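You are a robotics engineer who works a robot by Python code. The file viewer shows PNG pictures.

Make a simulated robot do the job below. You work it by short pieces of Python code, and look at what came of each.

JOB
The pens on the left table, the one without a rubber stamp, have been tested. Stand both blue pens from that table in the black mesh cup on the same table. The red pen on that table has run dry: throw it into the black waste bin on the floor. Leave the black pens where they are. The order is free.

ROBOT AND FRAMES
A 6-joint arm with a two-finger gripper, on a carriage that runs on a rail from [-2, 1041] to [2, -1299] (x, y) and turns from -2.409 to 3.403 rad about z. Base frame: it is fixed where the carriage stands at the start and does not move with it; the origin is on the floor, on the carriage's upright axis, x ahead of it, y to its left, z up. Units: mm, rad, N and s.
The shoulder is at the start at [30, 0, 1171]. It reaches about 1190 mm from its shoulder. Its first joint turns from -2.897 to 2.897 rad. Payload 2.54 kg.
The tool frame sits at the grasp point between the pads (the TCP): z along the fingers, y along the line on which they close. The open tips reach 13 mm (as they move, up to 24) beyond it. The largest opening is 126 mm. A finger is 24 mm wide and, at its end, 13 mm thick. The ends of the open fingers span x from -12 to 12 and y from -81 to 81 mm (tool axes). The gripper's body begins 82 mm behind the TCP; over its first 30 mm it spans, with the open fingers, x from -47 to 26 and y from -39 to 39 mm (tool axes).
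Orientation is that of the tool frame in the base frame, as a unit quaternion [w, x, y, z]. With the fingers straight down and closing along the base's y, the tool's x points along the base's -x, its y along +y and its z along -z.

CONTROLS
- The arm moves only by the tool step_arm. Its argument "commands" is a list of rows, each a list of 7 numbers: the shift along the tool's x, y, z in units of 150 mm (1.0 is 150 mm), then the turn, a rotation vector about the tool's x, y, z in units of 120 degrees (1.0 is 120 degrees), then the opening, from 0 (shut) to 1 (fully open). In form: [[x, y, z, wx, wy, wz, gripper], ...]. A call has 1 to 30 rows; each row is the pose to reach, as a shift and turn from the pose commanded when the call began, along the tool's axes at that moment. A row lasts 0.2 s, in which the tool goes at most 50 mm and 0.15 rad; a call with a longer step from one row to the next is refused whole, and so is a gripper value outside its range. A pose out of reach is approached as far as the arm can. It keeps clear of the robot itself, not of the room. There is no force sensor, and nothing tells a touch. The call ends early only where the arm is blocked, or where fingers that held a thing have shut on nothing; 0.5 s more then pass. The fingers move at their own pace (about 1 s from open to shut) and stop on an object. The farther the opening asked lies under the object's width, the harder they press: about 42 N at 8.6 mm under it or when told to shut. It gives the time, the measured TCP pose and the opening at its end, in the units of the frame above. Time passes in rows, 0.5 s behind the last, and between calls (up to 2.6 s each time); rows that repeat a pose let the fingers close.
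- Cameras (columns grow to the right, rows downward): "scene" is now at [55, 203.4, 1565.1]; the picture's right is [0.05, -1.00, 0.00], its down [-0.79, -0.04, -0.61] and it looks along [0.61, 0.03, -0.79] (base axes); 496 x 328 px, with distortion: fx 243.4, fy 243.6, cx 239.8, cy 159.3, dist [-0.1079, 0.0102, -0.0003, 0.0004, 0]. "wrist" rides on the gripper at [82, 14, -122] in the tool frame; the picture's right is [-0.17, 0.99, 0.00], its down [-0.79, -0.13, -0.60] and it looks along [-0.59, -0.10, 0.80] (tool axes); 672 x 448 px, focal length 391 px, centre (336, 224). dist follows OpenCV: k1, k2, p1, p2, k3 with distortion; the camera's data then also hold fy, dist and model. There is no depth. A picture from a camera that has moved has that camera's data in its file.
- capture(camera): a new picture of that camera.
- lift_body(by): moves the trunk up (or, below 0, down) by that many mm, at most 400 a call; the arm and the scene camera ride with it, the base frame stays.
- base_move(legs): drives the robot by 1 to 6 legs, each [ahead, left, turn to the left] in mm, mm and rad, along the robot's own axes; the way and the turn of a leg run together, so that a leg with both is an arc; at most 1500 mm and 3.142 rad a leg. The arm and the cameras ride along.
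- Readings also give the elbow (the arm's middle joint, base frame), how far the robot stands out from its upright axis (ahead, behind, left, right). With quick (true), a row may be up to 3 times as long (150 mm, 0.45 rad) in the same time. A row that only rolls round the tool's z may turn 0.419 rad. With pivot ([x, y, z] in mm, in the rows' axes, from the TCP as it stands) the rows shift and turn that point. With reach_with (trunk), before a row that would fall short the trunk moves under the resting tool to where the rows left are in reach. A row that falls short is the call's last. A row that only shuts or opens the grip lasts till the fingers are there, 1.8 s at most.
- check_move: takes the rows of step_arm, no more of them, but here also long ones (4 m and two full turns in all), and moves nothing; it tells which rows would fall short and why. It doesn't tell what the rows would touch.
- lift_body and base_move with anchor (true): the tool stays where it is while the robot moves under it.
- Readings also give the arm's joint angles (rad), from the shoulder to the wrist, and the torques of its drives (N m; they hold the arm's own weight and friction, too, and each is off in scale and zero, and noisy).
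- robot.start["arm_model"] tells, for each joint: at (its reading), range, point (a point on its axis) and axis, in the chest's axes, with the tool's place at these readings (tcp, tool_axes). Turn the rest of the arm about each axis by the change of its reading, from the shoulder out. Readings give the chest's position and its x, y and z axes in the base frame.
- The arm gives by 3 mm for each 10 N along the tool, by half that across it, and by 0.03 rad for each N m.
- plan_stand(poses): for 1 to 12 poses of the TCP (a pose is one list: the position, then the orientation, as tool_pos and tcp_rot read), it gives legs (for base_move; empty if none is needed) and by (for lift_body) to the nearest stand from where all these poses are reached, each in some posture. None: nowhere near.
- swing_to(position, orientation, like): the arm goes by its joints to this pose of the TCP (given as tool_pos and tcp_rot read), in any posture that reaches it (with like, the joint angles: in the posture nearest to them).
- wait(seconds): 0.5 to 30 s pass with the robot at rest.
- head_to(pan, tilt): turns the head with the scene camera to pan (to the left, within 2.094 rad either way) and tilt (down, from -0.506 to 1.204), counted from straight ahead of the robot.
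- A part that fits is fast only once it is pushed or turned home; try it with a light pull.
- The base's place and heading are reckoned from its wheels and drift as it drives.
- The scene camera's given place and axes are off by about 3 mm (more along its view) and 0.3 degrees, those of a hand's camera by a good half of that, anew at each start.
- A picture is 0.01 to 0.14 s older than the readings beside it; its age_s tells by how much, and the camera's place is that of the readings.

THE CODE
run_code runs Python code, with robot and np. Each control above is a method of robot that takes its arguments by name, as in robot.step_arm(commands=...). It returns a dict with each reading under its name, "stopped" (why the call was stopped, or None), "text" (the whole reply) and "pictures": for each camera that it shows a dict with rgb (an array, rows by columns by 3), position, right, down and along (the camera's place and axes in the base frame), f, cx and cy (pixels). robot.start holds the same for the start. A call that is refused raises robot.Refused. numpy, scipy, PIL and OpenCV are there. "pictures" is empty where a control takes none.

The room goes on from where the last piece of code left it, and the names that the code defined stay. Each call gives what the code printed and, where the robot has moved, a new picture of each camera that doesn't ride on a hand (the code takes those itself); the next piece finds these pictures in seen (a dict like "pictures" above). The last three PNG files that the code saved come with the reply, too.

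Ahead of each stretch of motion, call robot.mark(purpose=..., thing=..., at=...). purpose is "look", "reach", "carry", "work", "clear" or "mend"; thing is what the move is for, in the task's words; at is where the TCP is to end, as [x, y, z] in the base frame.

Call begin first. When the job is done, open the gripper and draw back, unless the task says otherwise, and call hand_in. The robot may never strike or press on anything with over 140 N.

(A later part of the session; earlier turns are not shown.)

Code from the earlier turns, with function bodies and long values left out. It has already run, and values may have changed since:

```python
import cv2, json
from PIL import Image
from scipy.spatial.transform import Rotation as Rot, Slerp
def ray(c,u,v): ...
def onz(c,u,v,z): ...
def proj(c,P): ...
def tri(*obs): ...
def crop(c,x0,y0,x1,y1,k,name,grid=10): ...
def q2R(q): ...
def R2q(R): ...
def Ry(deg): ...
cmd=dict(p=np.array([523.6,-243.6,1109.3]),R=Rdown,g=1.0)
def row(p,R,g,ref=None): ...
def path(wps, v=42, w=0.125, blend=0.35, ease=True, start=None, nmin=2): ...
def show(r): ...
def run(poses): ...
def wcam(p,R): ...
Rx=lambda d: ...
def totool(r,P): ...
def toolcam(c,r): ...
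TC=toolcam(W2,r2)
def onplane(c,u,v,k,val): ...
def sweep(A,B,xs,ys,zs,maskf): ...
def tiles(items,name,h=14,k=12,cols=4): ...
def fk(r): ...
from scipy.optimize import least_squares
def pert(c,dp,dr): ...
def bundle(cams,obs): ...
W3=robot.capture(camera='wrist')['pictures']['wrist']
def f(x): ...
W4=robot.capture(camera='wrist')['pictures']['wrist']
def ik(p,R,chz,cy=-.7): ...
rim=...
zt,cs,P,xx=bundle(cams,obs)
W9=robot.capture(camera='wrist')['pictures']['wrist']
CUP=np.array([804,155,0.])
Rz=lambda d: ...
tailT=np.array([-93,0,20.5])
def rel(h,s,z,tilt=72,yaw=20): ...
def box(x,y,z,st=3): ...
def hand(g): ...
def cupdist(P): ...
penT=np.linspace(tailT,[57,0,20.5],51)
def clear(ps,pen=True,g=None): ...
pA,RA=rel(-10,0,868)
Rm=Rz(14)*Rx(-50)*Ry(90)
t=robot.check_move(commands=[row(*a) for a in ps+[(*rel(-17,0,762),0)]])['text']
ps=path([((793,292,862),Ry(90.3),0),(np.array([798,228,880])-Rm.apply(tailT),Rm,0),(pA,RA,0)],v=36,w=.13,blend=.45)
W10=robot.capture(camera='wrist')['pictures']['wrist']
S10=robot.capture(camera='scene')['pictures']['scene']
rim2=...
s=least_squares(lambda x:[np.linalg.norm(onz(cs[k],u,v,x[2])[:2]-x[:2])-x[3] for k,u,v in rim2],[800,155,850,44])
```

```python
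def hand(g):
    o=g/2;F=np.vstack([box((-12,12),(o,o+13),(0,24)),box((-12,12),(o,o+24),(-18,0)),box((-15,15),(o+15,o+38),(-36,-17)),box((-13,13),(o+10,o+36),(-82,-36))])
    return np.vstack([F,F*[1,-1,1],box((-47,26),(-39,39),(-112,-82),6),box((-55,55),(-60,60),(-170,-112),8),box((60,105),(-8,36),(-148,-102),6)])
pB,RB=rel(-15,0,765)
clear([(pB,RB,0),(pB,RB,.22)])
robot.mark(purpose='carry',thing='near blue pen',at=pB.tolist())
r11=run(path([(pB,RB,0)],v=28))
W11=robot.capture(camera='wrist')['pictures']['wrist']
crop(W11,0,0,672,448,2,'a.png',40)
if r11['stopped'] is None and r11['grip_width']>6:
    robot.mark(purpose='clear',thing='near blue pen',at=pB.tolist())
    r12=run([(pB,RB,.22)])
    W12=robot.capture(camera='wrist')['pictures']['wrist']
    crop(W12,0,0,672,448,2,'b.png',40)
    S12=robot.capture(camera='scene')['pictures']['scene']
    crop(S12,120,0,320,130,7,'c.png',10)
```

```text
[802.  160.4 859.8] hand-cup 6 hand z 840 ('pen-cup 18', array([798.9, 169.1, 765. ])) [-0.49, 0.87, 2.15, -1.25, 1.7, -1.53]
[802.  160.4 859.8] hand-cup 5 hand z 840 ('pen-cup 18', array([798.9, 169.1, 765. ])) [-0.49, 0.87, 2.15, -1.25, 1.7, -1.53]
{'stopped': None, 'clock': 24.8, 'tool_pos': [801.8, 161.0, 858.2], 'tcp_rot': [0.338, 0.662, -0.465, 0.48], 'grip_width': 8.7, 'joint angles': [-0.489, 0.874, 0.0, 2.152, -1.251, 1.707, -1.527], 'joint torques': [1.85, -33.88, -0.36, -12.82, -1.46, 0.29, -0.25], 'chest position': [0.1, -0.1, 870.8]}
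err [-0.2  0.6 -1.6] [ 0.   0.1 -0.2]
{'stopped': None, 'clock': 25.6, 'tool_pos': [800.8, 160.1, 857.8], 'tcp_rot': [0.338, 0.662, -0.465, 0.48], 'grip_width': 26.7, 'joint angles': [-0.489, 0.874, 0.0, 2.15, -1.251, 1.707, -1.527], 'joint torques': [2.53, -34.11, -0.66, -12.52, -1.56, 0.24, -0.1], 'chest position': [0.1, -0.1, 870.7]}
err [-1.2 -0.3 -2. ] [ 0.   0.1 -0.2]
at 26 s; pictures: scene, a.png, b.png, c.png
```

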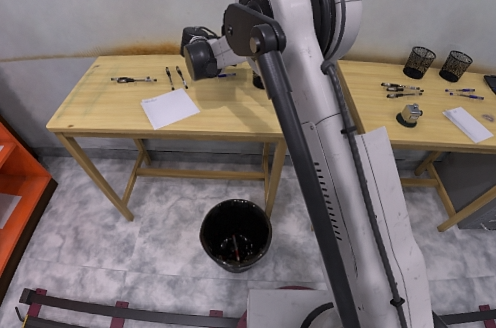

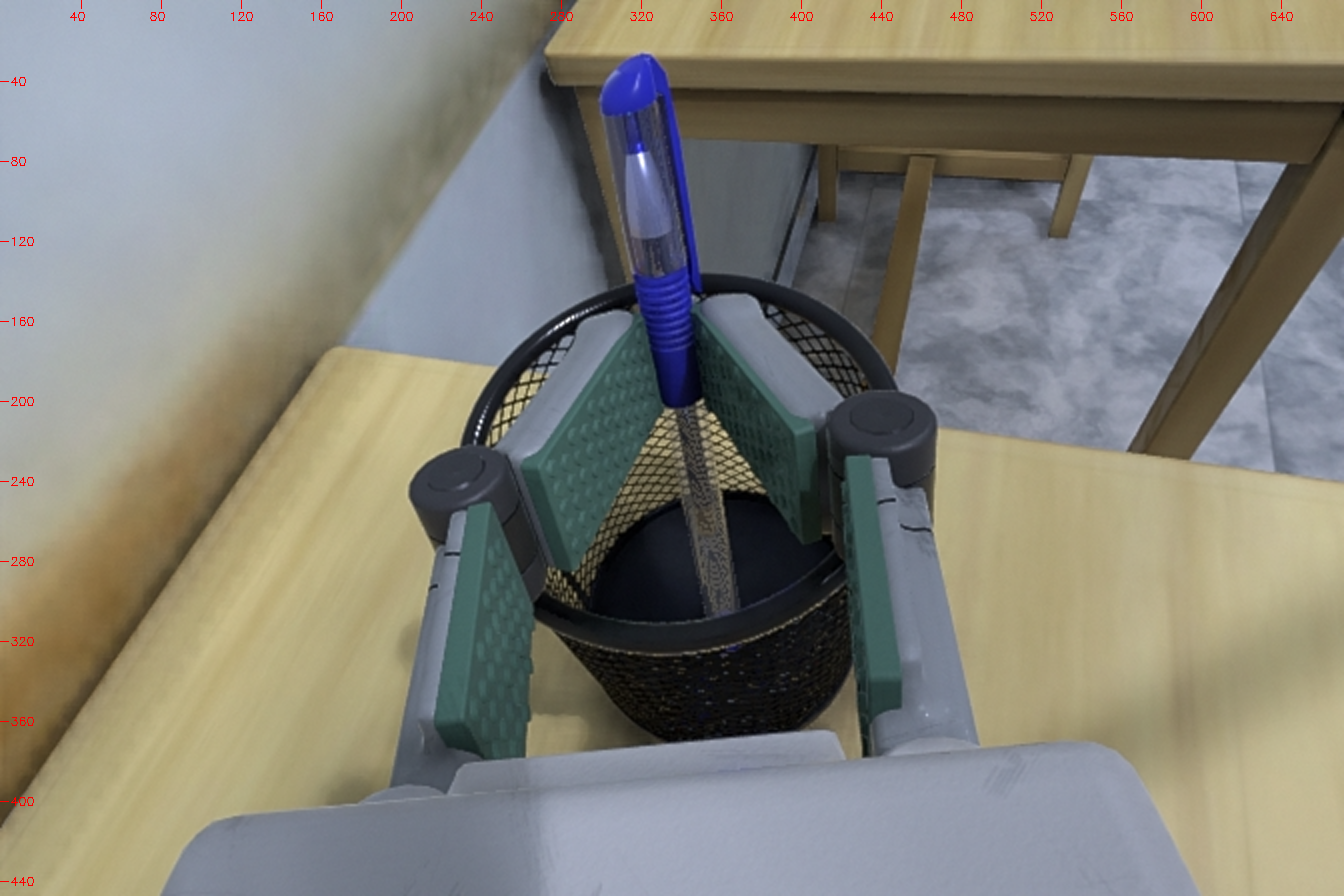

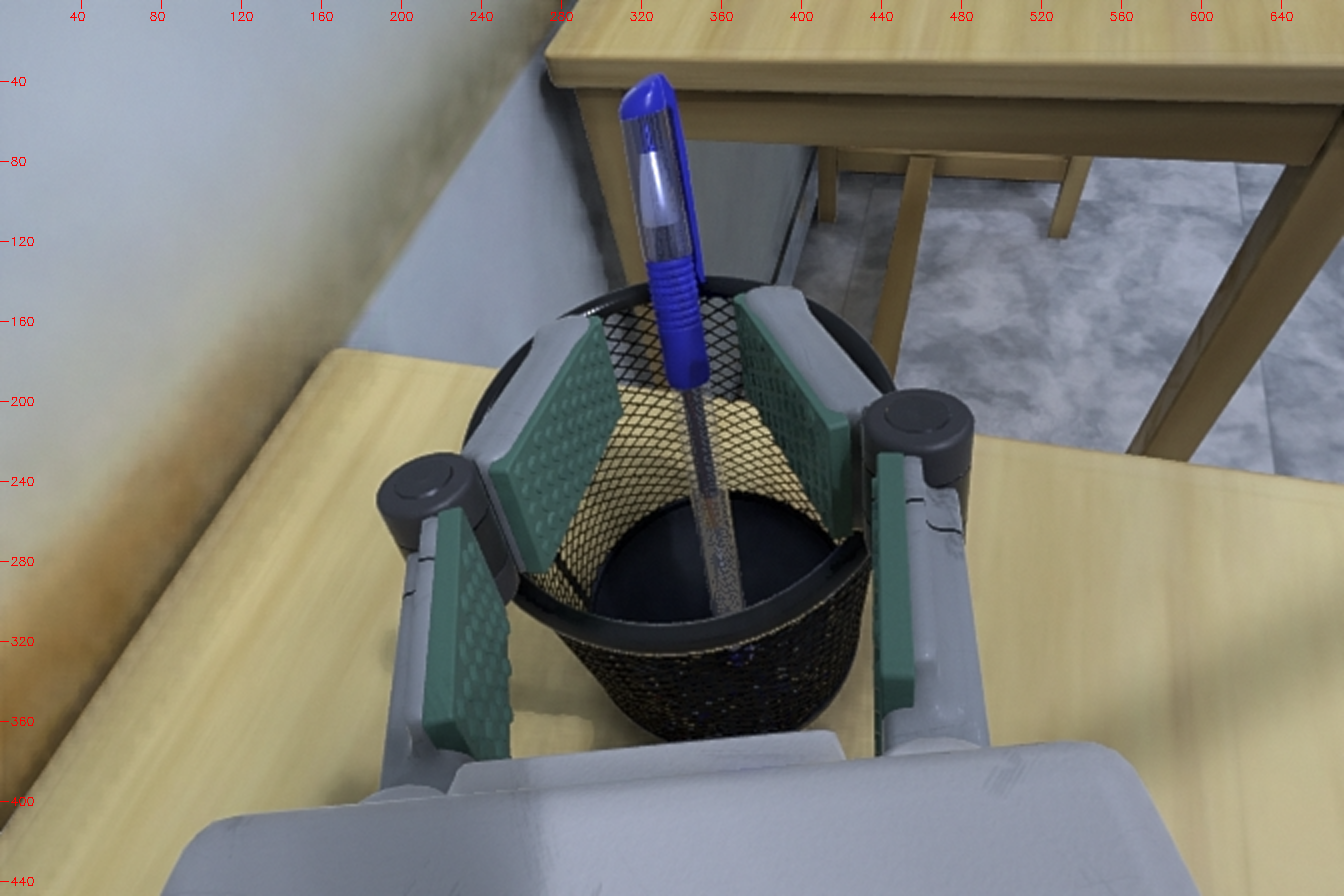

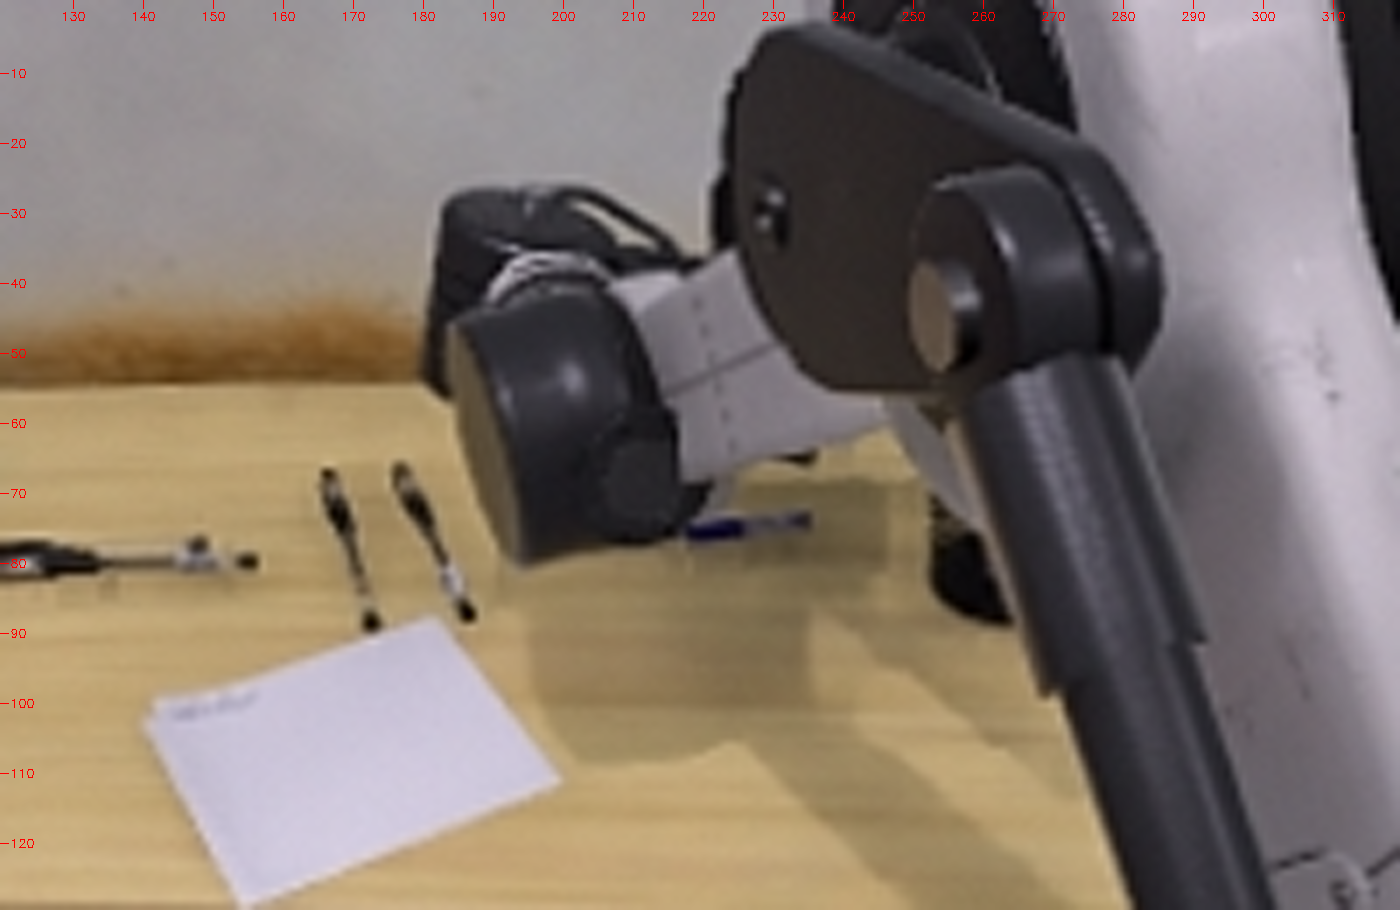

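```python
hv=Rz(20).apply([0,-1,0])
G2=np.array([832.6,313.8,775]);RG2=Ry(102.8)
ps=path([(pB-35*hv+[0,0,32],Rz(19)*Rx(-68)*Ry(90),.22),(G2+[0,0,62],RG2,.22),(G2+[0,0,8],RG2,.22)],v=32,w=.13,blend=.45)+[(G2,RG2,.22)]
clear(ps,pen=False)
t=robot.check_move(commands=[row(*a) for a in ps])['text'];print(t)
ok='every row' in t and min(cupdist(a[0]+a[1].apply(hand(28))) for a in ps)>8
if ok:
    robot.mark(purpose='reach',thing='far blue pen',at=G2.tolist())
    r13=run(ps)
    W13=robot.capture(camera='wrist')['pictures']['wrist']
    crop(W13,0,0,672,448,2,'a.png',40)
    S13=robot.capture(camera='scene')['pictures']['scene']
    crop(S13,120,0,320,130,7,'c.png',10)
```

```text
[798.2 171.  870.1] hand-cup 14 hand z 851  [-0.5, 0.86, 2.12, -1.23, 1.72, -1.52]
[792.3 190.9 886.8] hand-cup 23 hand z 866  [-0.52, 0.84, 2.06, -1.17, 1.74, -1.5]
[794.3 205.2 886.4] hand-cup 19 hand z 864  [-0.52, 0.83, 2.0, -1.06, 1.74, -1.47]
[798.7 217.8 880.6] hand-cup 13 hand z 857  [-0.51, 0.83, 1.95, -0.94, 1.73, -1.44]
[803.2 230.4 874.9] hand-cup 17 hand z 849  [-0.5, 0.84, 1.9, -0.81, 1.71, -1.42]
[807.6 243.  869.2] hand-cup 20 hand z 843  [-0.49, 0.84, 1.86, -0.69, 1.69, -1.41]
[812.  255.5 863.5] hand-cup 28 hand z 836  [-0.47, 0.85, 1.83, -0.57, 1.66, -1.4]
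[816.5 268.1 857.8] hand-cup 41 hand z 831  [-0.45, 0.86, 1.8, -0.45, 1.64, -1.4]
[820.9 280.7 852.1] hand-cup 56 hand z 825  [-0.43, 0.87, 1.77, -0.32, 1.62, -1.4]
[825.3 293.2 846.3] hand-cup 71 hand z 820  [-0.41, 0.89, 1.76, -0.2, 1.6, -1.4]
[829.7 305.7 840.4] hand-cup 84 hand z 815  [-0.39, 0.91, 1.74, -0.08, 1.58, -1.41]
[832.3 313.1 824.4] hand-cup 83 hand z 800  [-0.37, 0.92, 1.77, -0.01, 1.57, -1.42]
[832.6 313.8 795.2] hand-cup 53 hand z 771  [-0.37, 0.94, 1.82, 0.0, 1.57, -1.42]
[832.6 313.8 783. ] hand-cup 41 hand z 759  [-0.37, 0.95, 1.84, 0.0, 1.57, -1.42]
[832.6 313.8 775. ] hand-cup 33 hand z 751  [-0.37, 0.96, 1.86, 0.0, 1.57, -1.42]
every row is in reach
{'stopped': None, 'clock': 29.0, 'tool_pos': [834.3, 314.0, 775.5], 'tcp_rot': [0.0, 0.782, -0.623, 0.001], 'grip_width': 26.7, 'joint angles': [-0.372, 0.96, 0.0, 1.855, -0.002, 1.569, -1.422], 'joint torques': [1.48, -38.19, -0.91, -14.84, -0.03, 0.14, -0.2], 'chest position': [0.1, -0.1, 870.7]}
err [1.7 0.2 0.5] [-0.1 -0.1  0.1]
at 29 s; pictures: scene, a.png, c.png
```

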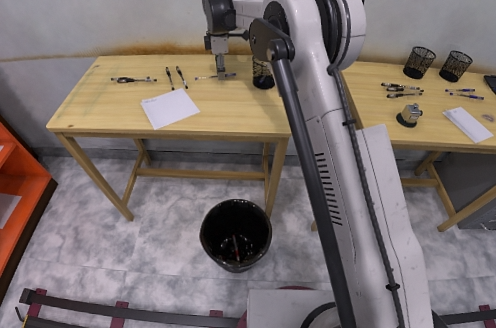

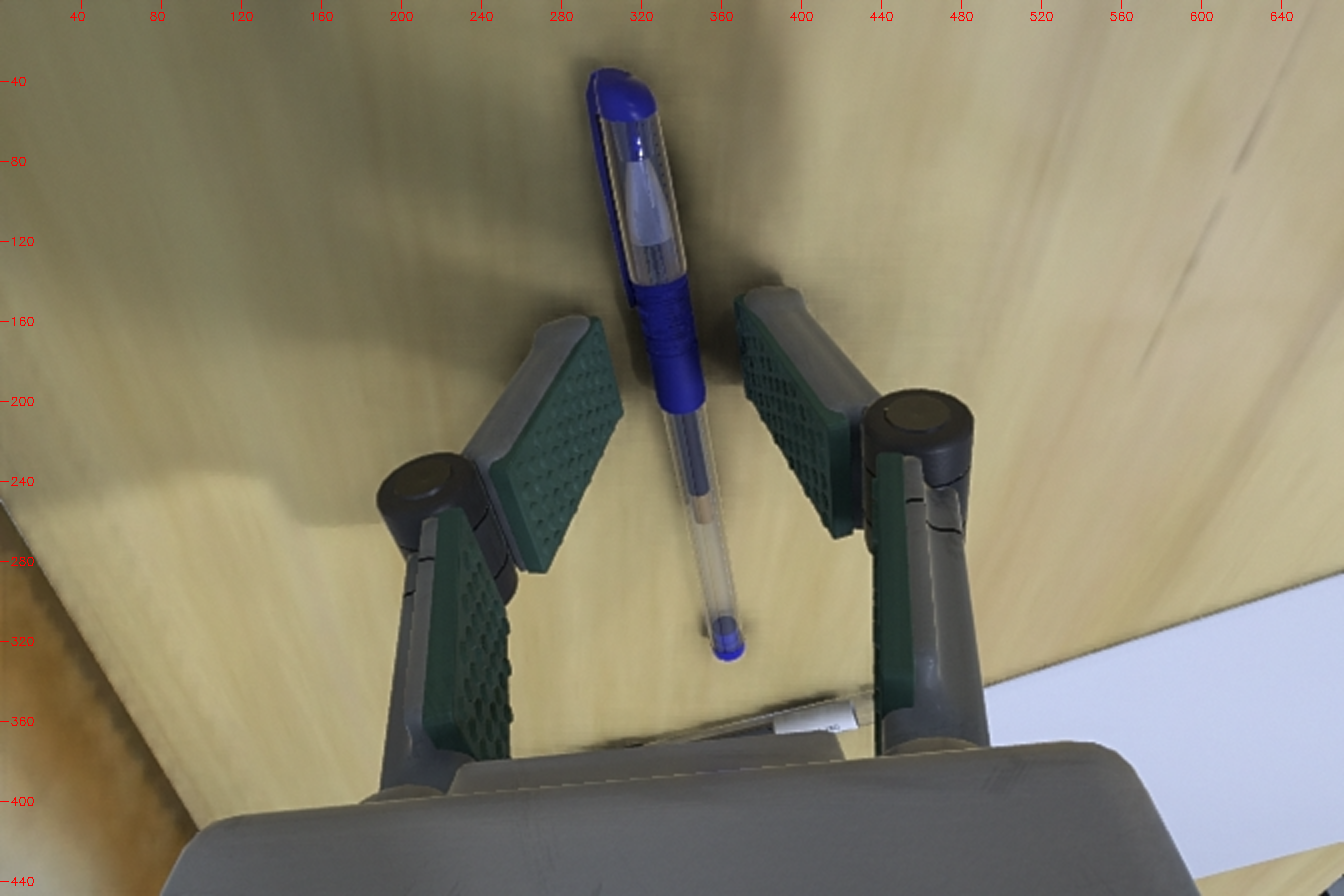

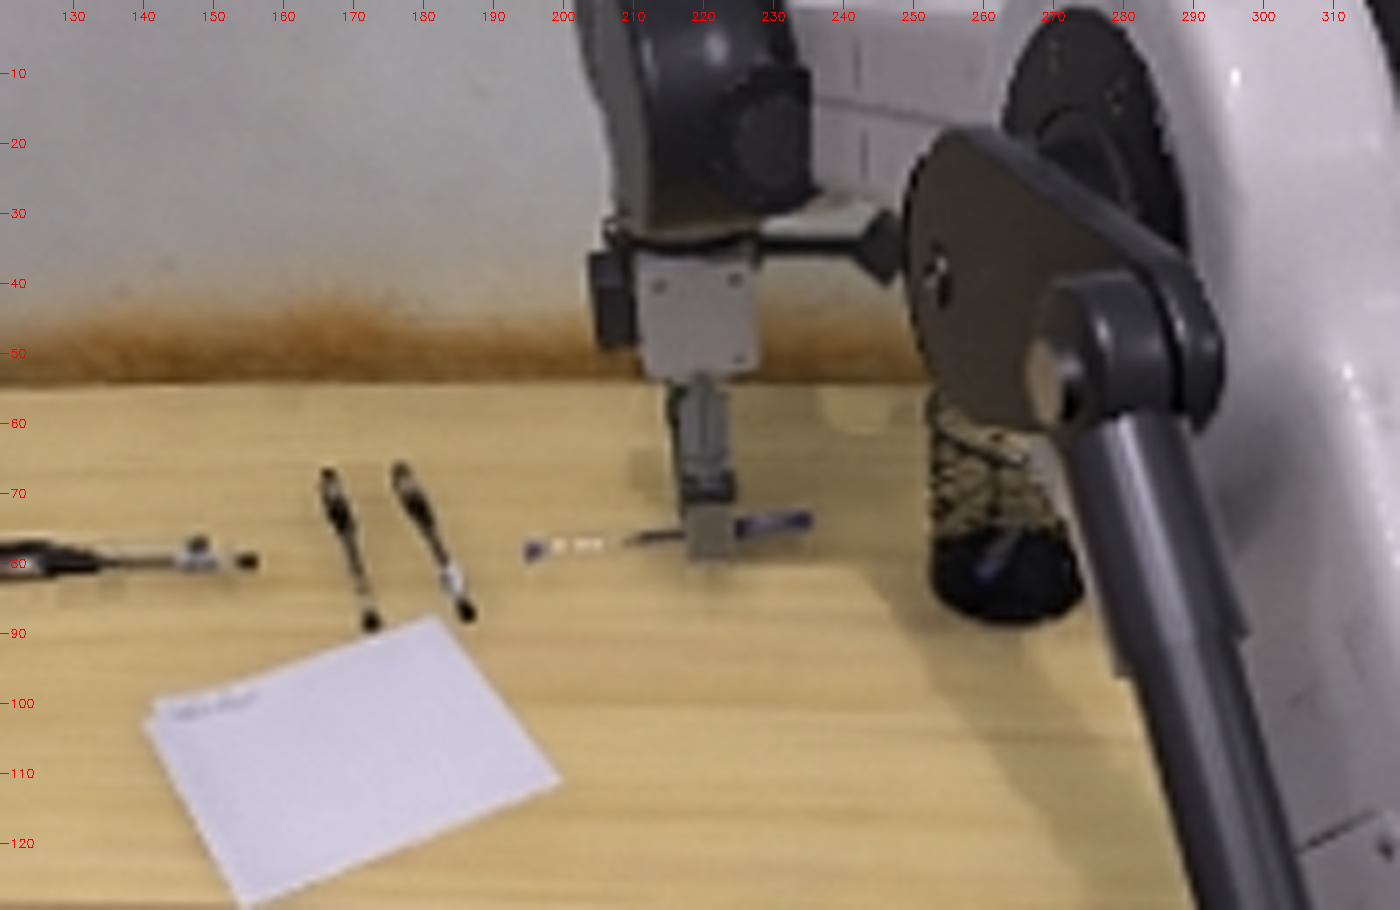

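```python
t1,_=tri((W12,370,327),(S13,260.3,81.3));print('first tail',t1,_)
rc=onz(W12,334,135,848);print('first at rim',rc)
d=(rc-t1)/np.linalg.norm(rc-t1);pen1=t1+np.outer(np.linspace(0,150,50),d)
pA2,RA2=rel(-10,14,868);pB2,RB2=rel(-15,15,766)
Rm2=Rz(18)*Rx(-50)*Ry(90)
ps=path([(G2+[0,-2,75],RG2,0),(np.array([812,238,878])-Rm2.apply(tailT),Rm2,0),(pA2,RA2,0)],v=36,w=.13,blend=.45)
from scipy.spatial.distance import cdist
chk=ps+[(*rel(-13,15,z),0) for z in (840,810,790)]+[(pB2,RB2,0),(pB2,RB2,.22)]
clear(chk)
dm=[(round(cdist(a[0]+a[1].apply(penT),pen1).min()),round(cdist(a[0]+a[1].apply(hand(28)),pen1).min())) for a in chk];print(dm)
t=robot.check_move(commands=[row(*a) for a in chk])['text'];print(t)
if 'every row' in t and min(min(a) for a in dm[:len(ps)])>20:
    robot.mark(purpose='reach',thing='far blue pen',at=G2.tolist())
    r14=run([(G2,RG2,0)])
    if r14['grip_width']>7:
        robot.mark(purpose='carry',thing='far blue pen',at=pB2.tolist())
        r15=run(ps)
    W15=robot.capture(camera='wrist')['pictures']['wrist']
    crop(W15,0,0,672,448,2,'a.png',40)
```

```text
first tail [794.5 166.8 764.9] [2.0, 2.0]
first at rim [819.1 108.9 848. ]
[832.6 313.3 792.8] hand-cup 50 hand z 769 ('pen-cup 63', array([812. , 404. , 772.3])) [-0.37, 0.95, 1.83, 0.0, 1.57, -1.42]
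[832.6 311.9 827.9] hand-cup 86 hand z 804 ('pen-cup 60', array([812. , 402.5, 807. ])) [-0.37, 0.92, 1.76, -0.0, 1.57, -1.42]
[832.1 303.8 855. ] hand-cup 86 hand z 830 ('pen-cup 51', array([811.4, 393. , 828.9])) [-0.38, 0.9, 1.71, -0.06, 1.58, -1.42]
[831.2 288.  873.1] hand-cup 70 hand z 847 ('pen-cup 40', array([810.4, 373.4, 836.3])) [-0.39, 0.88, 1.69, -0.18, 1.59, -1.42]
[830.1 271.  889.6] hand-cup 56 hand z 863 ('pen-cup 45', array([809.8, 350.9, 841.9])) [-0.41, 0.87, 1.68, -0.31, 1.61, -1.42]
[829.1 254.  906.1] hand-cup 55 hand z 879 ('pen-cup 58', array([809.6, 327.1, 848.3])) [-0.43, 0.85, 1.68, -0.43, 1.63, -1.42]
[828.1 237.  922.6] hand-cup 60 hand z 896 ('pen-cup 63', array([809.8, 302.2, 855.6])) [-0.44, 0.84, 1.69, -0.56, 1.65, -1.43]
[827.1 220.  939.2] hand-cup 69 hand z 913 ('pen-cup 61', array([810.5, 276.1, 864. ])) [-0.45, 0.82, 1.71, -0.69, 1.66, -1.45]
[825.7 203.9 953. ] hand-cup 83 hand z 928 ('pen-cup 51', array([811.3, 250.1, 871. ])) [-0.46, 0.8, 1.73, -0.81, 1.68, -1.46]
[823.7 189.6 960.8] hand-cup 92 hand z 937 ('pen-cup 34', array([812. , 225.2, 873.2])) [-0.47, 0.79, 1.78, -0.94, 1.69, -1.48]
[821.  177.2 962.6] hand-cup 96 hand z 941 ('pen-cup 21', array([812.6, 201.8, 871. ])) [-0.48, 0.79, 1.85, -1.07, 1.7, -1.5]
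[818.1 165.3 962.7] hand-cup 98 hand z 943 ('pen-cup 24', array([813.4, 178.5, 868.6])) [-0.48, 0.79, 1.91, -1.2, 1.7, -1.52]
[816.9 160.5 962.8] hand-cup 99 hand z 943 ('pen-cup 29', array([813.7, 169.2, 868. ])) [-0.48, 0.79, 1.94, -1.25, 1.7, -1.53]
[816.8 163.7 934.8] hand-cup 71 hand z 915 ('pen-cup 16', array([813.6, 172.3, 840. ])) [-0.48, 0.82, 1.99, -1.25, 1.7, -1.53]
[816.8 163.7 904.8] hand-cup 42 hand z 885 ('pen-cup 15', array([813.6, 172.3, 810. ])) [-0.48, 0.85, 2.04, -1.25, 1.7, -1.53]
[816.8 163.7 884.8] hand-cup 22 hand z 865 ('pen-cup 14', array([813.6, 172.3, 790. ])) [-0.48, 0.87, 2.08, -1.25, 1.7, -1.53]
[816.1 165.5 860.8] hand-cup 5 hand z 841 ('pen-cup 12', array([813. , 174.2, 766. ])) [-0.49, 0.9, 2.12, -1.25, 1.7, -1.53]
[816.1 165.5 860.8] hand-cup -2 hand z 841 ('pen-cup 12', array([813. , 174.2, 766. ])) [-0.49, 0.9, 2.12, -1.25, 1.7, -1.53]
[(104, 104), (111, 123), (117, 136), (115, 131), (112, 125), (110, 120), (110, 116), (112, 112), (116, 109), (110, 104), (89, 94), (69, 86), (61, 83), (48, 67), (32, 49), (24, 37), (20, 24), (20, 24)]
every row is in reach
{'stopped': None, 'clock': 29.8, 'tool_pos': [834.3, 313.9, 775.5], 'tcp_rot': [0.0, 0.782, -0.623, 0.001], 'grip_width': 9.2, 'joint angles': [-0.372, 0.96, 0.0, 1.855, -0.002, 1.569, -1.422], 'joint torques': [2.06, -38.77, -1.29, -14.01, 0.01, 0.11, -0.24], 'chest position': [0.1, -0.1, 870.7]}
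err [1.7 0.1 0.5] [-0.1 -0.1  0.1]
{'stopped': None, 'clock': 32.9, 'tool_pos': [818.2, 162.3, 962.8], 'tcp_rot': [0.337, 0.661, -0.464, 0.484], 'grip_width': 0.0, 'joint angles': [-0.483, 0.787, 0.0, 1.944, -1.257, 1.696, -1.527], 'joint torques': [1.91, -34.7, -0.23, -13.54, -1.43, 0.13, -0.34], 'chest position': [0.1, -0.1, 870.8]}
err [1.3 1.8 0. ] [-0.2 -0.3  0. ]
at 33 s; pictures: scene, a.png
```

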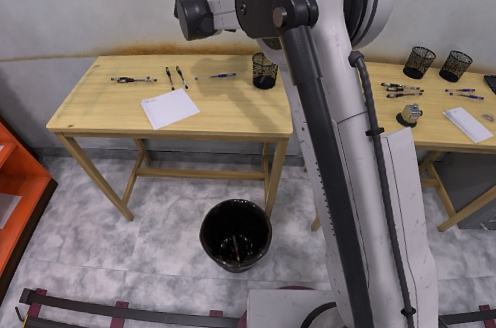

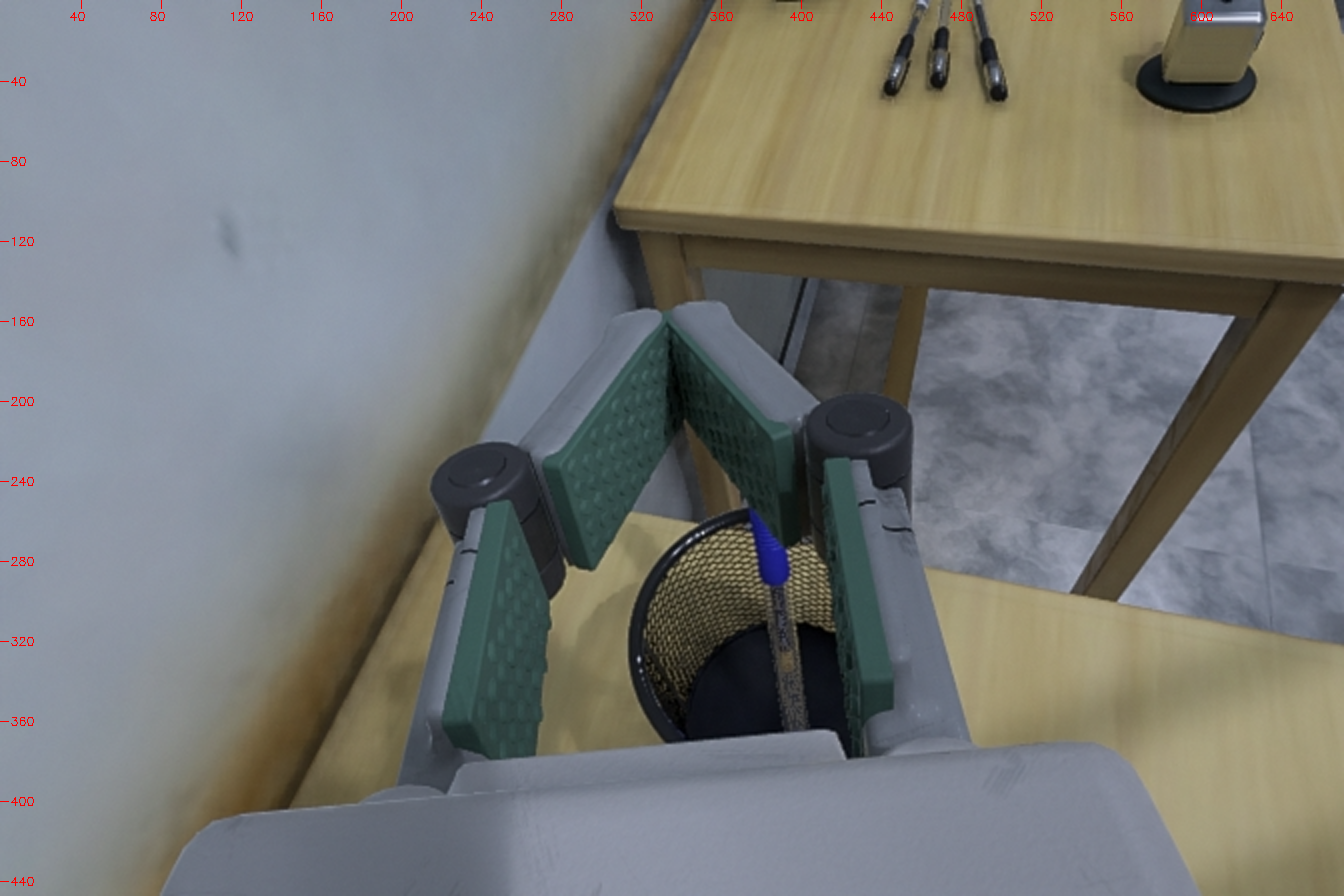

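```python
print(r14['text']);print(r15['text'])
S15=robot.capture(camera='scene')['pictures']['scene']
a=np.vstack([cv2.resize(c['rgb'][55:100,160:290],None,fx=11,fy=11,interpolation=cv2.INTER_CUBIC) for c in (S10,S15)])
Image.fromarray(a).save('a.png')
a=np.hstack([cv2.resize(c['rgb'][0:345,270:410],None,fx=3,fy=3,interpolation=cv2.INTER_CUBIC) for c in (W3,W4,W9,W13)])
Image.fromarray(a).save('b.png')
a=np.vstack([np.hstack([cv2.resize(c['rgb'][115:225,255:425],None,fx=5,fy=5,interpolation=cv2.INTER_CUBIC) for c in cc]) for cc in ((W3,W13),(W10,W15))])
Image.fromarray(np.clip((a/255.)**.7*255,0,255).astype(np.uint8)).save('c.png')
```

```text
clock: 29.8
tool_pos: [834.3, 313.9, 775.5]
tcp_rot: [0.0, 0.782, -0.623, 0.001]
grip_width: 9.2
joint angles: [-0.372, 0.96, 0.0, 1.855, -0.002, 1.569, -1.422]
joint torques: [2.06, -38.77, -1.29, -14.01, 0.01, 0.11, -0.24]
elbow: [373.0, 131.7, 1127.7]
joints allow a turn about the tool's z of: [4.363, -1.571]
trunk travel left (down, up): [-91.0, 399.0]
robot x, y, heading: [1.6, -0.4, -0.002]
stands out: [883.0, 238.0, 1271.0, 1529.0]
chest position: [0.1, -0.1, 870.7]
chest axes: [[1.0, 0.0, 0.0], [0.0, 1.0, 0.0], [0.0, 0.0, 1.0]]
head pan, tilt: [0.045, 0.908]
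clock: 32.9
tool_pos: [818.2, 162.3, 962.8]
tcp_rot: [0.337, 0.661, -0.464, 0.484]
grip_width: 0.0
joint angles: [-0.483, 0.787, 0.0, 1.944, -1.257, 1.696, -1.527]
joint torques: [1.91, -34.7, -0.23, -13.54, -1.43, 0.13, -0.34]
elbow: [310.4, 147.3, 1186.1]
joints allow a turn about the tool's z of: [4.538, -1.396]
trunk travel left (down, up): [-91.0, 399.0]
robot x, y, heading: [1.6, -0.4, -0.002]
stands out: [844.0, 238.0, 1271.0, 1529.0]
chest position: [0.1, -0.1, 870.8]
chest axes: [[1.0, 0.0, 0.0], [0.0, 1.0, -0.0001], [0.0, 0.0001, 1.0]]
head pan, tilt: [0.045, 0.908]
at 33 s; pictures: a.png, b.png, c.png
```

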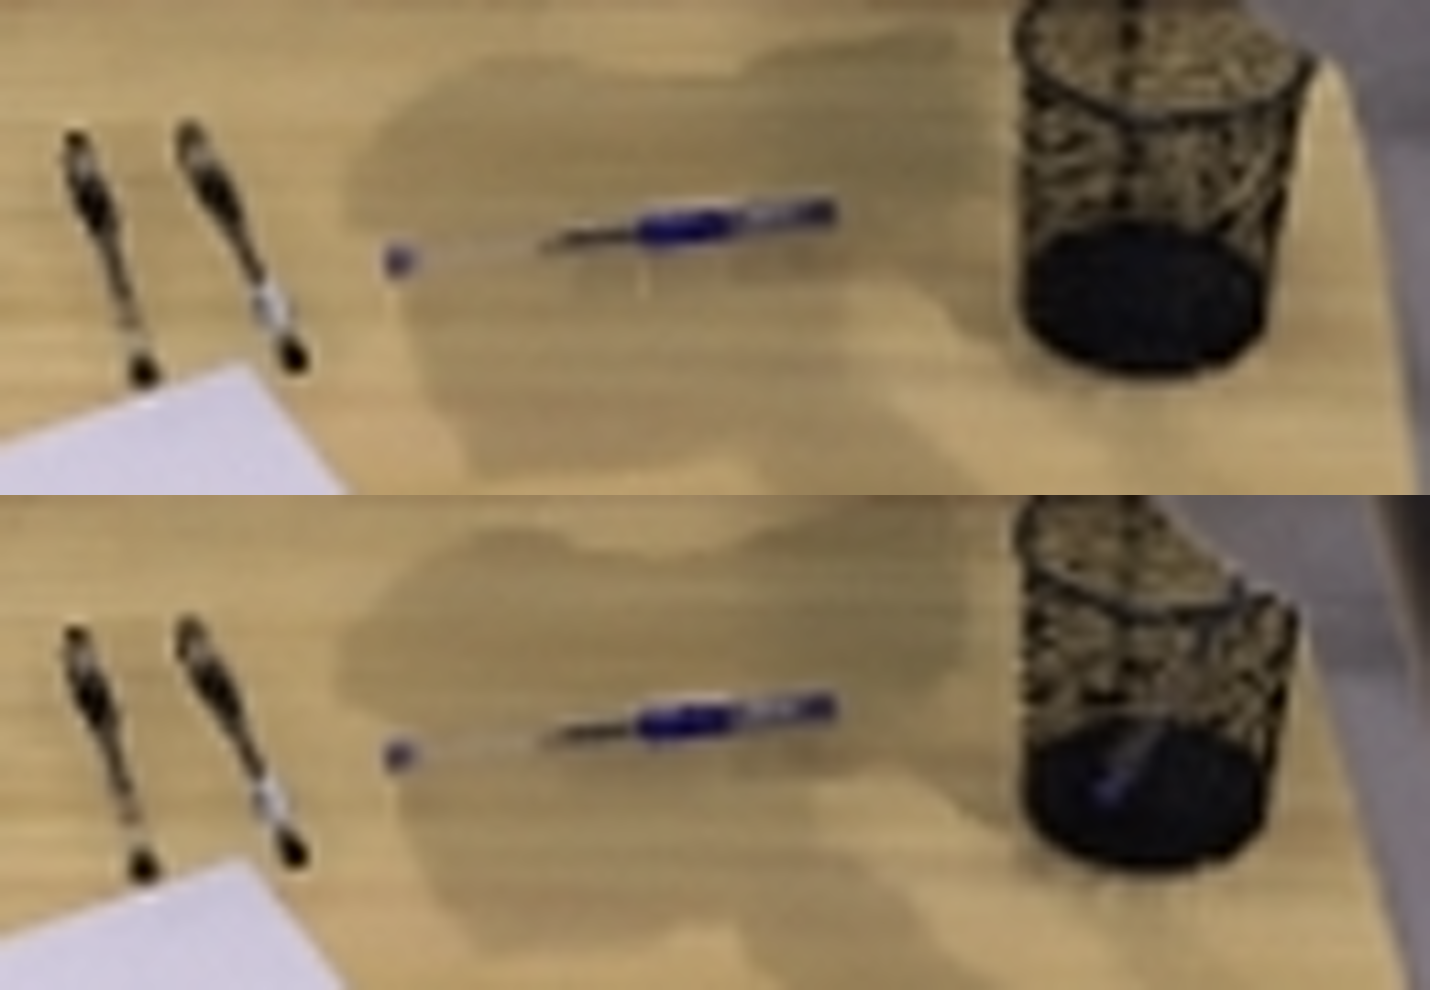

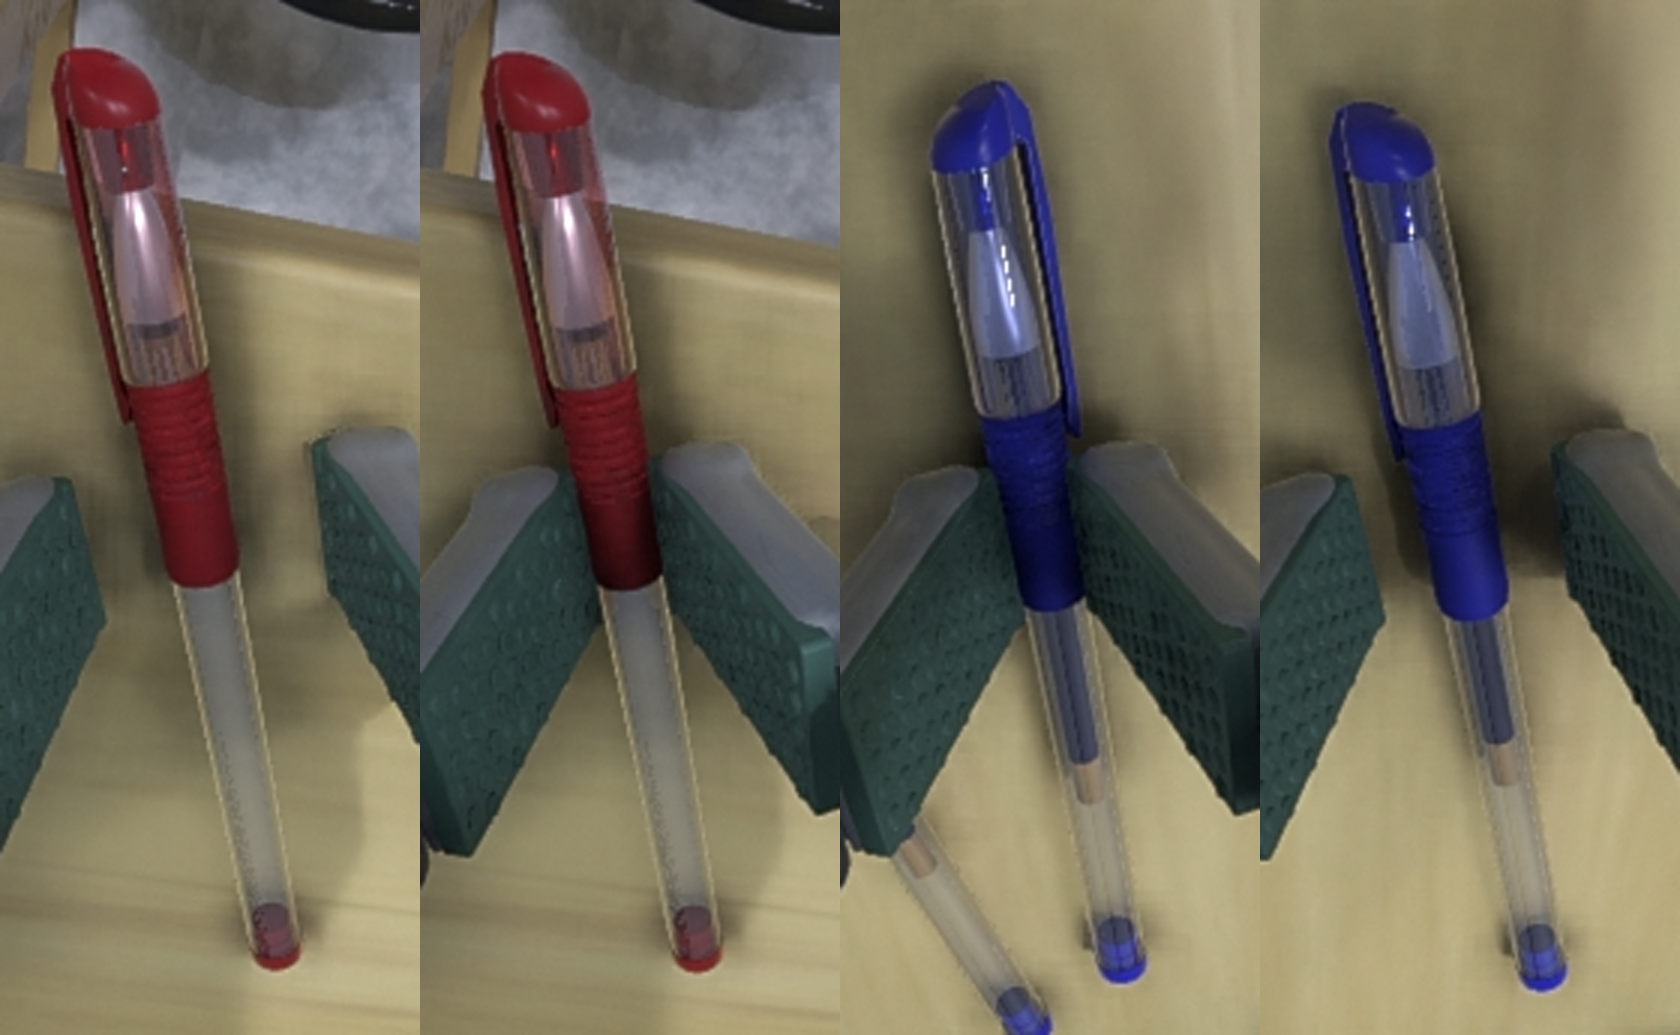

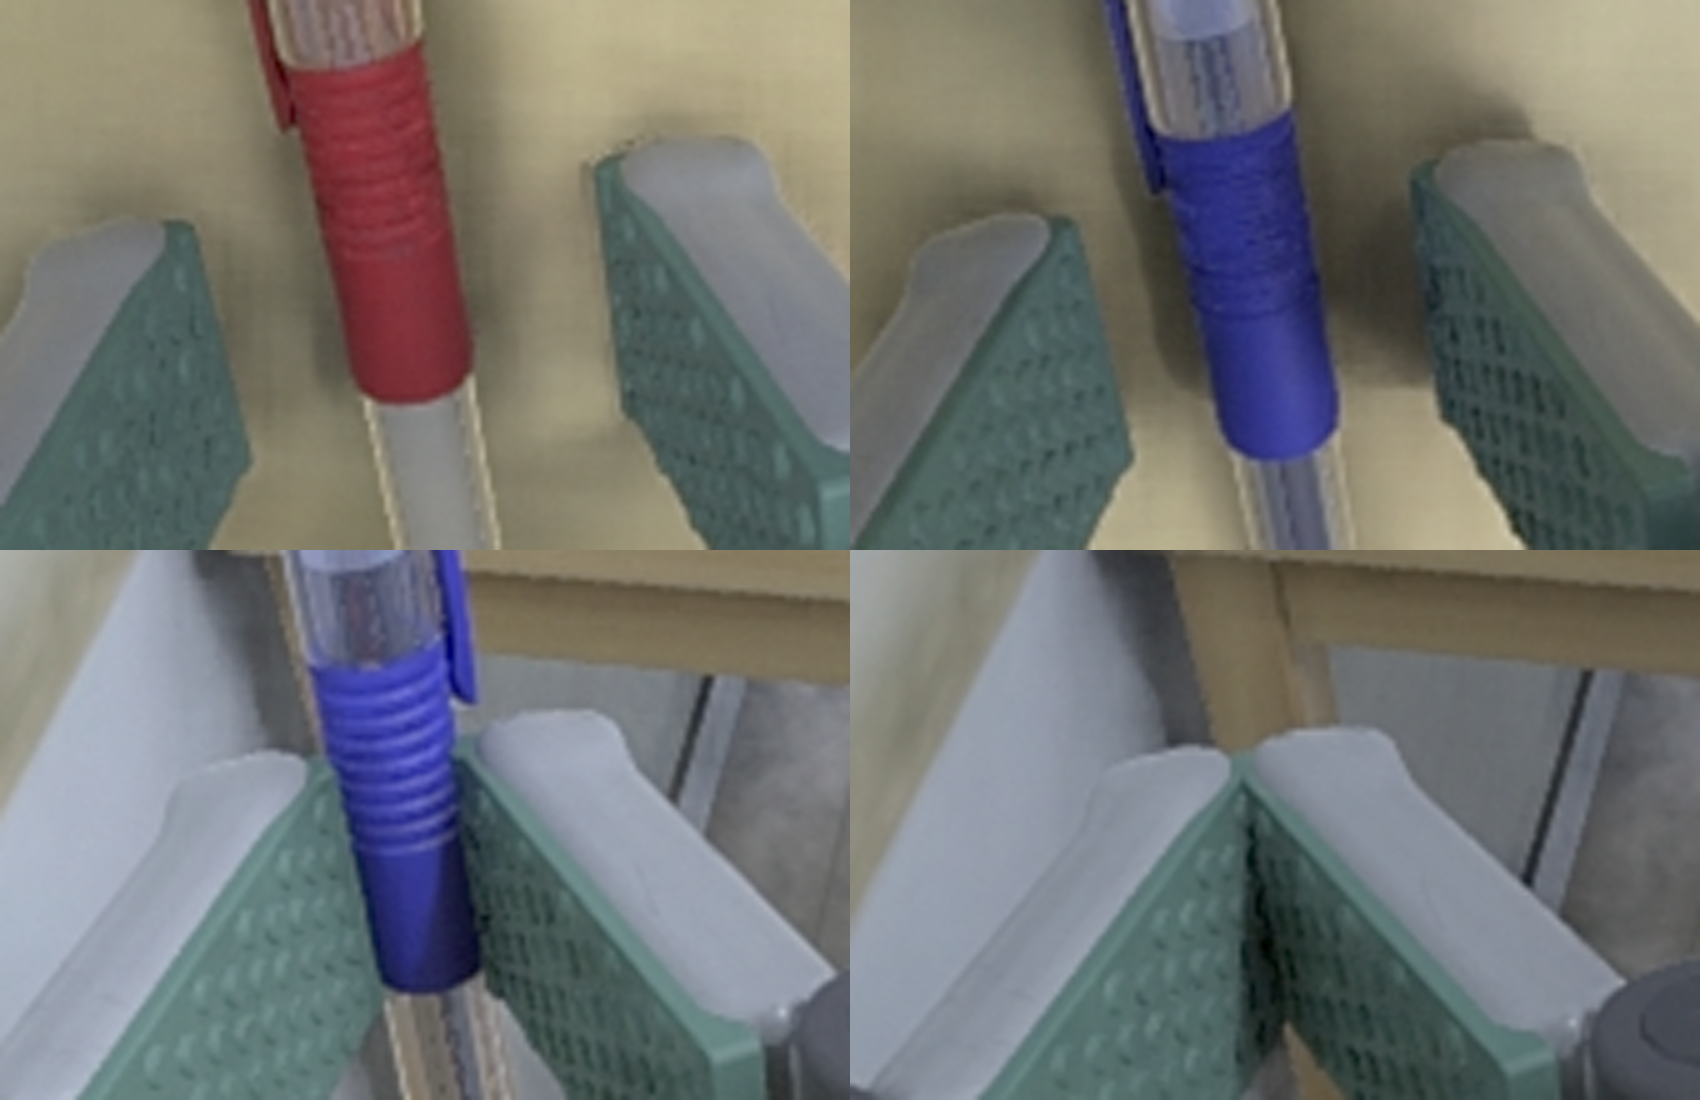

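```python
G3=np.array([832.2,316,772]);RG2=Ry(102.8)
ps=path([(G3+[0,0,62],RG2,.22),(G3+[0,0,8],RG2,.22)],v=32,w=.13,blend=.45)+[(G3,RG2,.22)]
print([(round(cupdist(a[0]+a[1].apply(hand(28)))),round(cdist(a[0]+a[1].apply(hand(28)),pen1).min())) for a in ps])
robot.mark(purpose='mend',thing='far blue pen',at=G3.tolist())
r16=run(ps)
W16=robot.capture(camera='wrist')['pictures']['wrist']
crop(W16,0,0,672,448,2,'a.png',40)
a=np.hstack([cv2.resize(c['rgb'][115:225,255:425],None,fx=5,fy=5,interpolation=cv2.INTER_CUBIC) for c in (W13,W16)])
Image.fromarray(np.clip((a/255.)**.7*255,0,255).astype(np.uint8)).save('c.png')
```

```text
[(92, 84), (77, 88), (63, 93), (48, 97), (38, 100), (37, 105), (38, 110), (51, 116), (69, 123), (84, 132), (80, 123), (50, 106), (38, 99), (31, 95)]
{'stopped': None, 'clock': 36.1, 'tool_pos': [834.5, 315.6, 773.7], 'tcp_rot': [-0.001, 0.78, -0.626, 0.003], 'grip_width': 26.5, 'joint angles': [-0.375, 0.962, 0.0, 1.859, -0.005, 1.567, -1.415], 'joint torques': [1.23, -36.54, -0.75, -11.22, 0.3, 0.55, -0.2], 'chest position': [-0.2, -0.2, 870.9]}
err [ 2.3 -0.4  1.7] [-0.1 -0.3 -0.3]
at 36 s; pictures: scene, a.png, c.png
```

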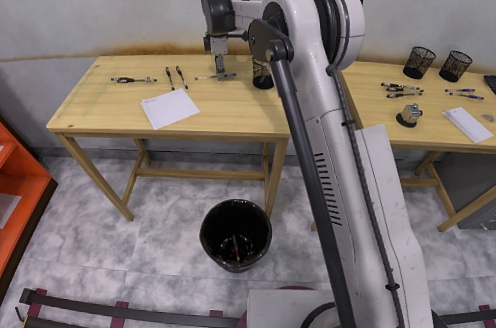

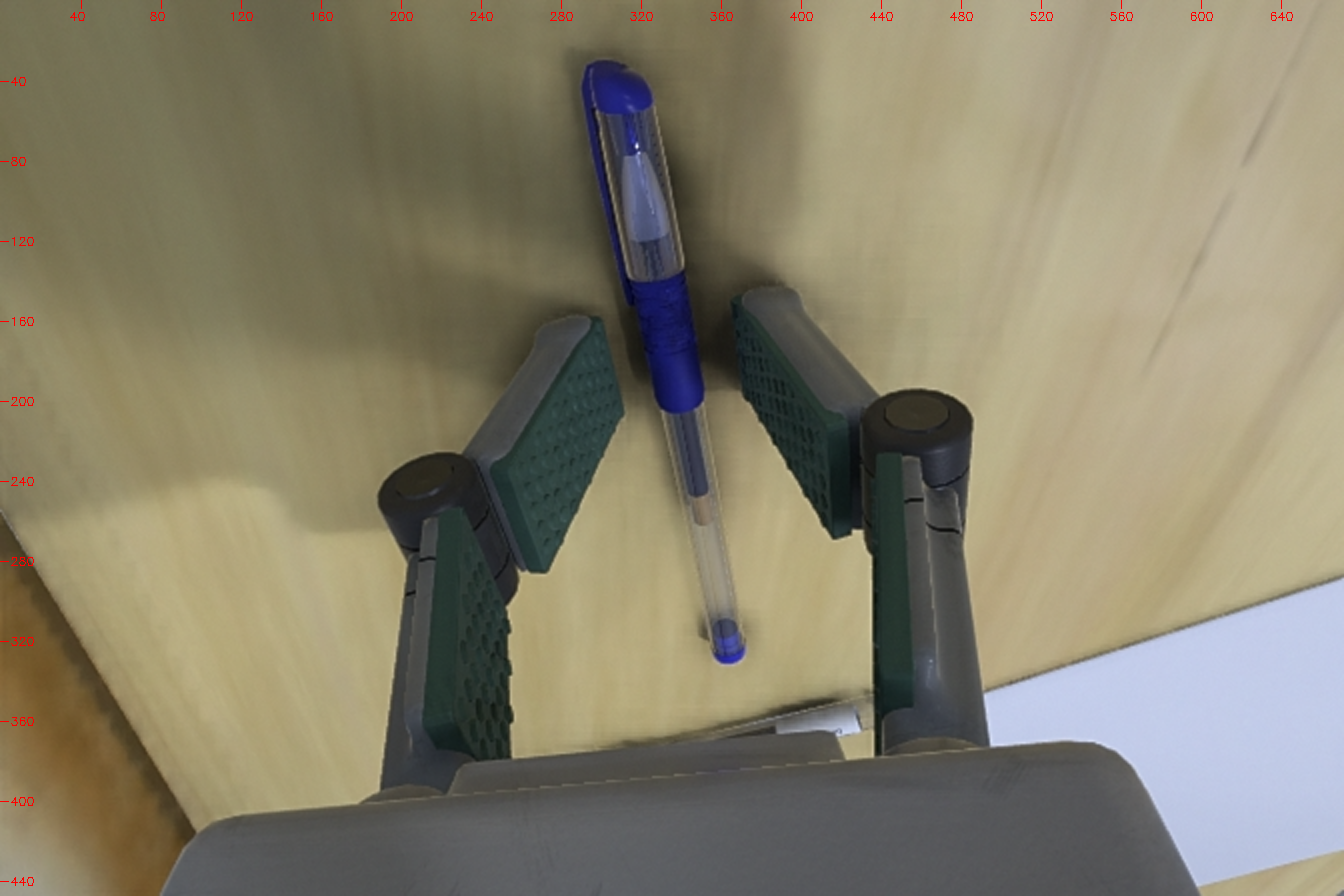

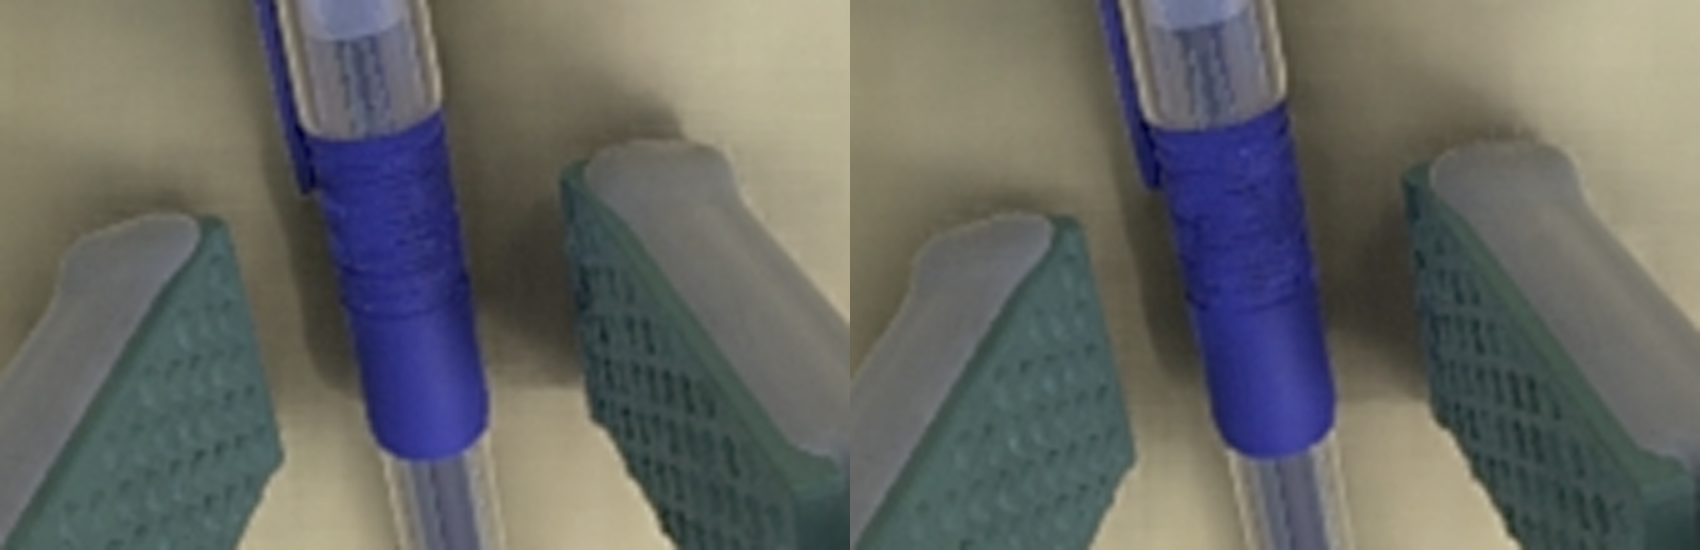

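```python
robot.mark(purpose='mend',thing='far blue pen',at=G3.tolist())
r17=run([(G3,RG2,0),(G3,RG2,0)])
W17=robot.capture(camera='wrist')['pictures']['wrist']
crop(W17,0,0,672,448,2,'a.png',40)
if r17['grip_width']>7:
    robot.mark(purpose='carry',thing='far blue pen',at=pB2.tolist())
    r18=run([(G3+[0,0,z],RG2,0) for z in (5,14,28,42)])
    W18=robot.capture(camera='wrist')['pictures']['wrist']
    crop(W18,0,0,672,448,2,'b.png',40)
```

```text
{'stopped': None, 'clock': 37.2, 'tool_pos': [832.3, 314.3, 772.6], 'tcp_rot': [-0.001, 0.78, -0.626, 0.0], 'grip_width': 8.6, 'joint angles': [-0.374, 0.963, 0.0, 1.861, 0.0, 1.569, -1.417], 'joint torques': [1.84, -36.94, -0.9, -12.29, -0.13, 0.51, -0.23], 'chest position': [-0.1, -0.2, 870.8]}
err [ 0.1 -1.7  0.6] [ 0.1 -0.1 -0.3]
{'stopped': None, 'clock': 38.5, 'tool_pos': [834.8, 313.0, 813.1], 'tcp_rot': [0.0, 0.78, -0.626, 0.001], 'grip_width': 8.6, 'joint angles': [-0.372, 0.934, 0.0, 1.785, -0.002, 1.569, -1.419], 'joint torques': [0.33, -39.06, -0.84, -15.15, -0.03, 0.11, -0.15], 'chest position': [0.1, -0.1, 870.7]}
err [ 2.6 -3.  -0.9] [-0.1 -0.1 -0.3]
at 39 s; pictures: scene, a.png, b.png
```

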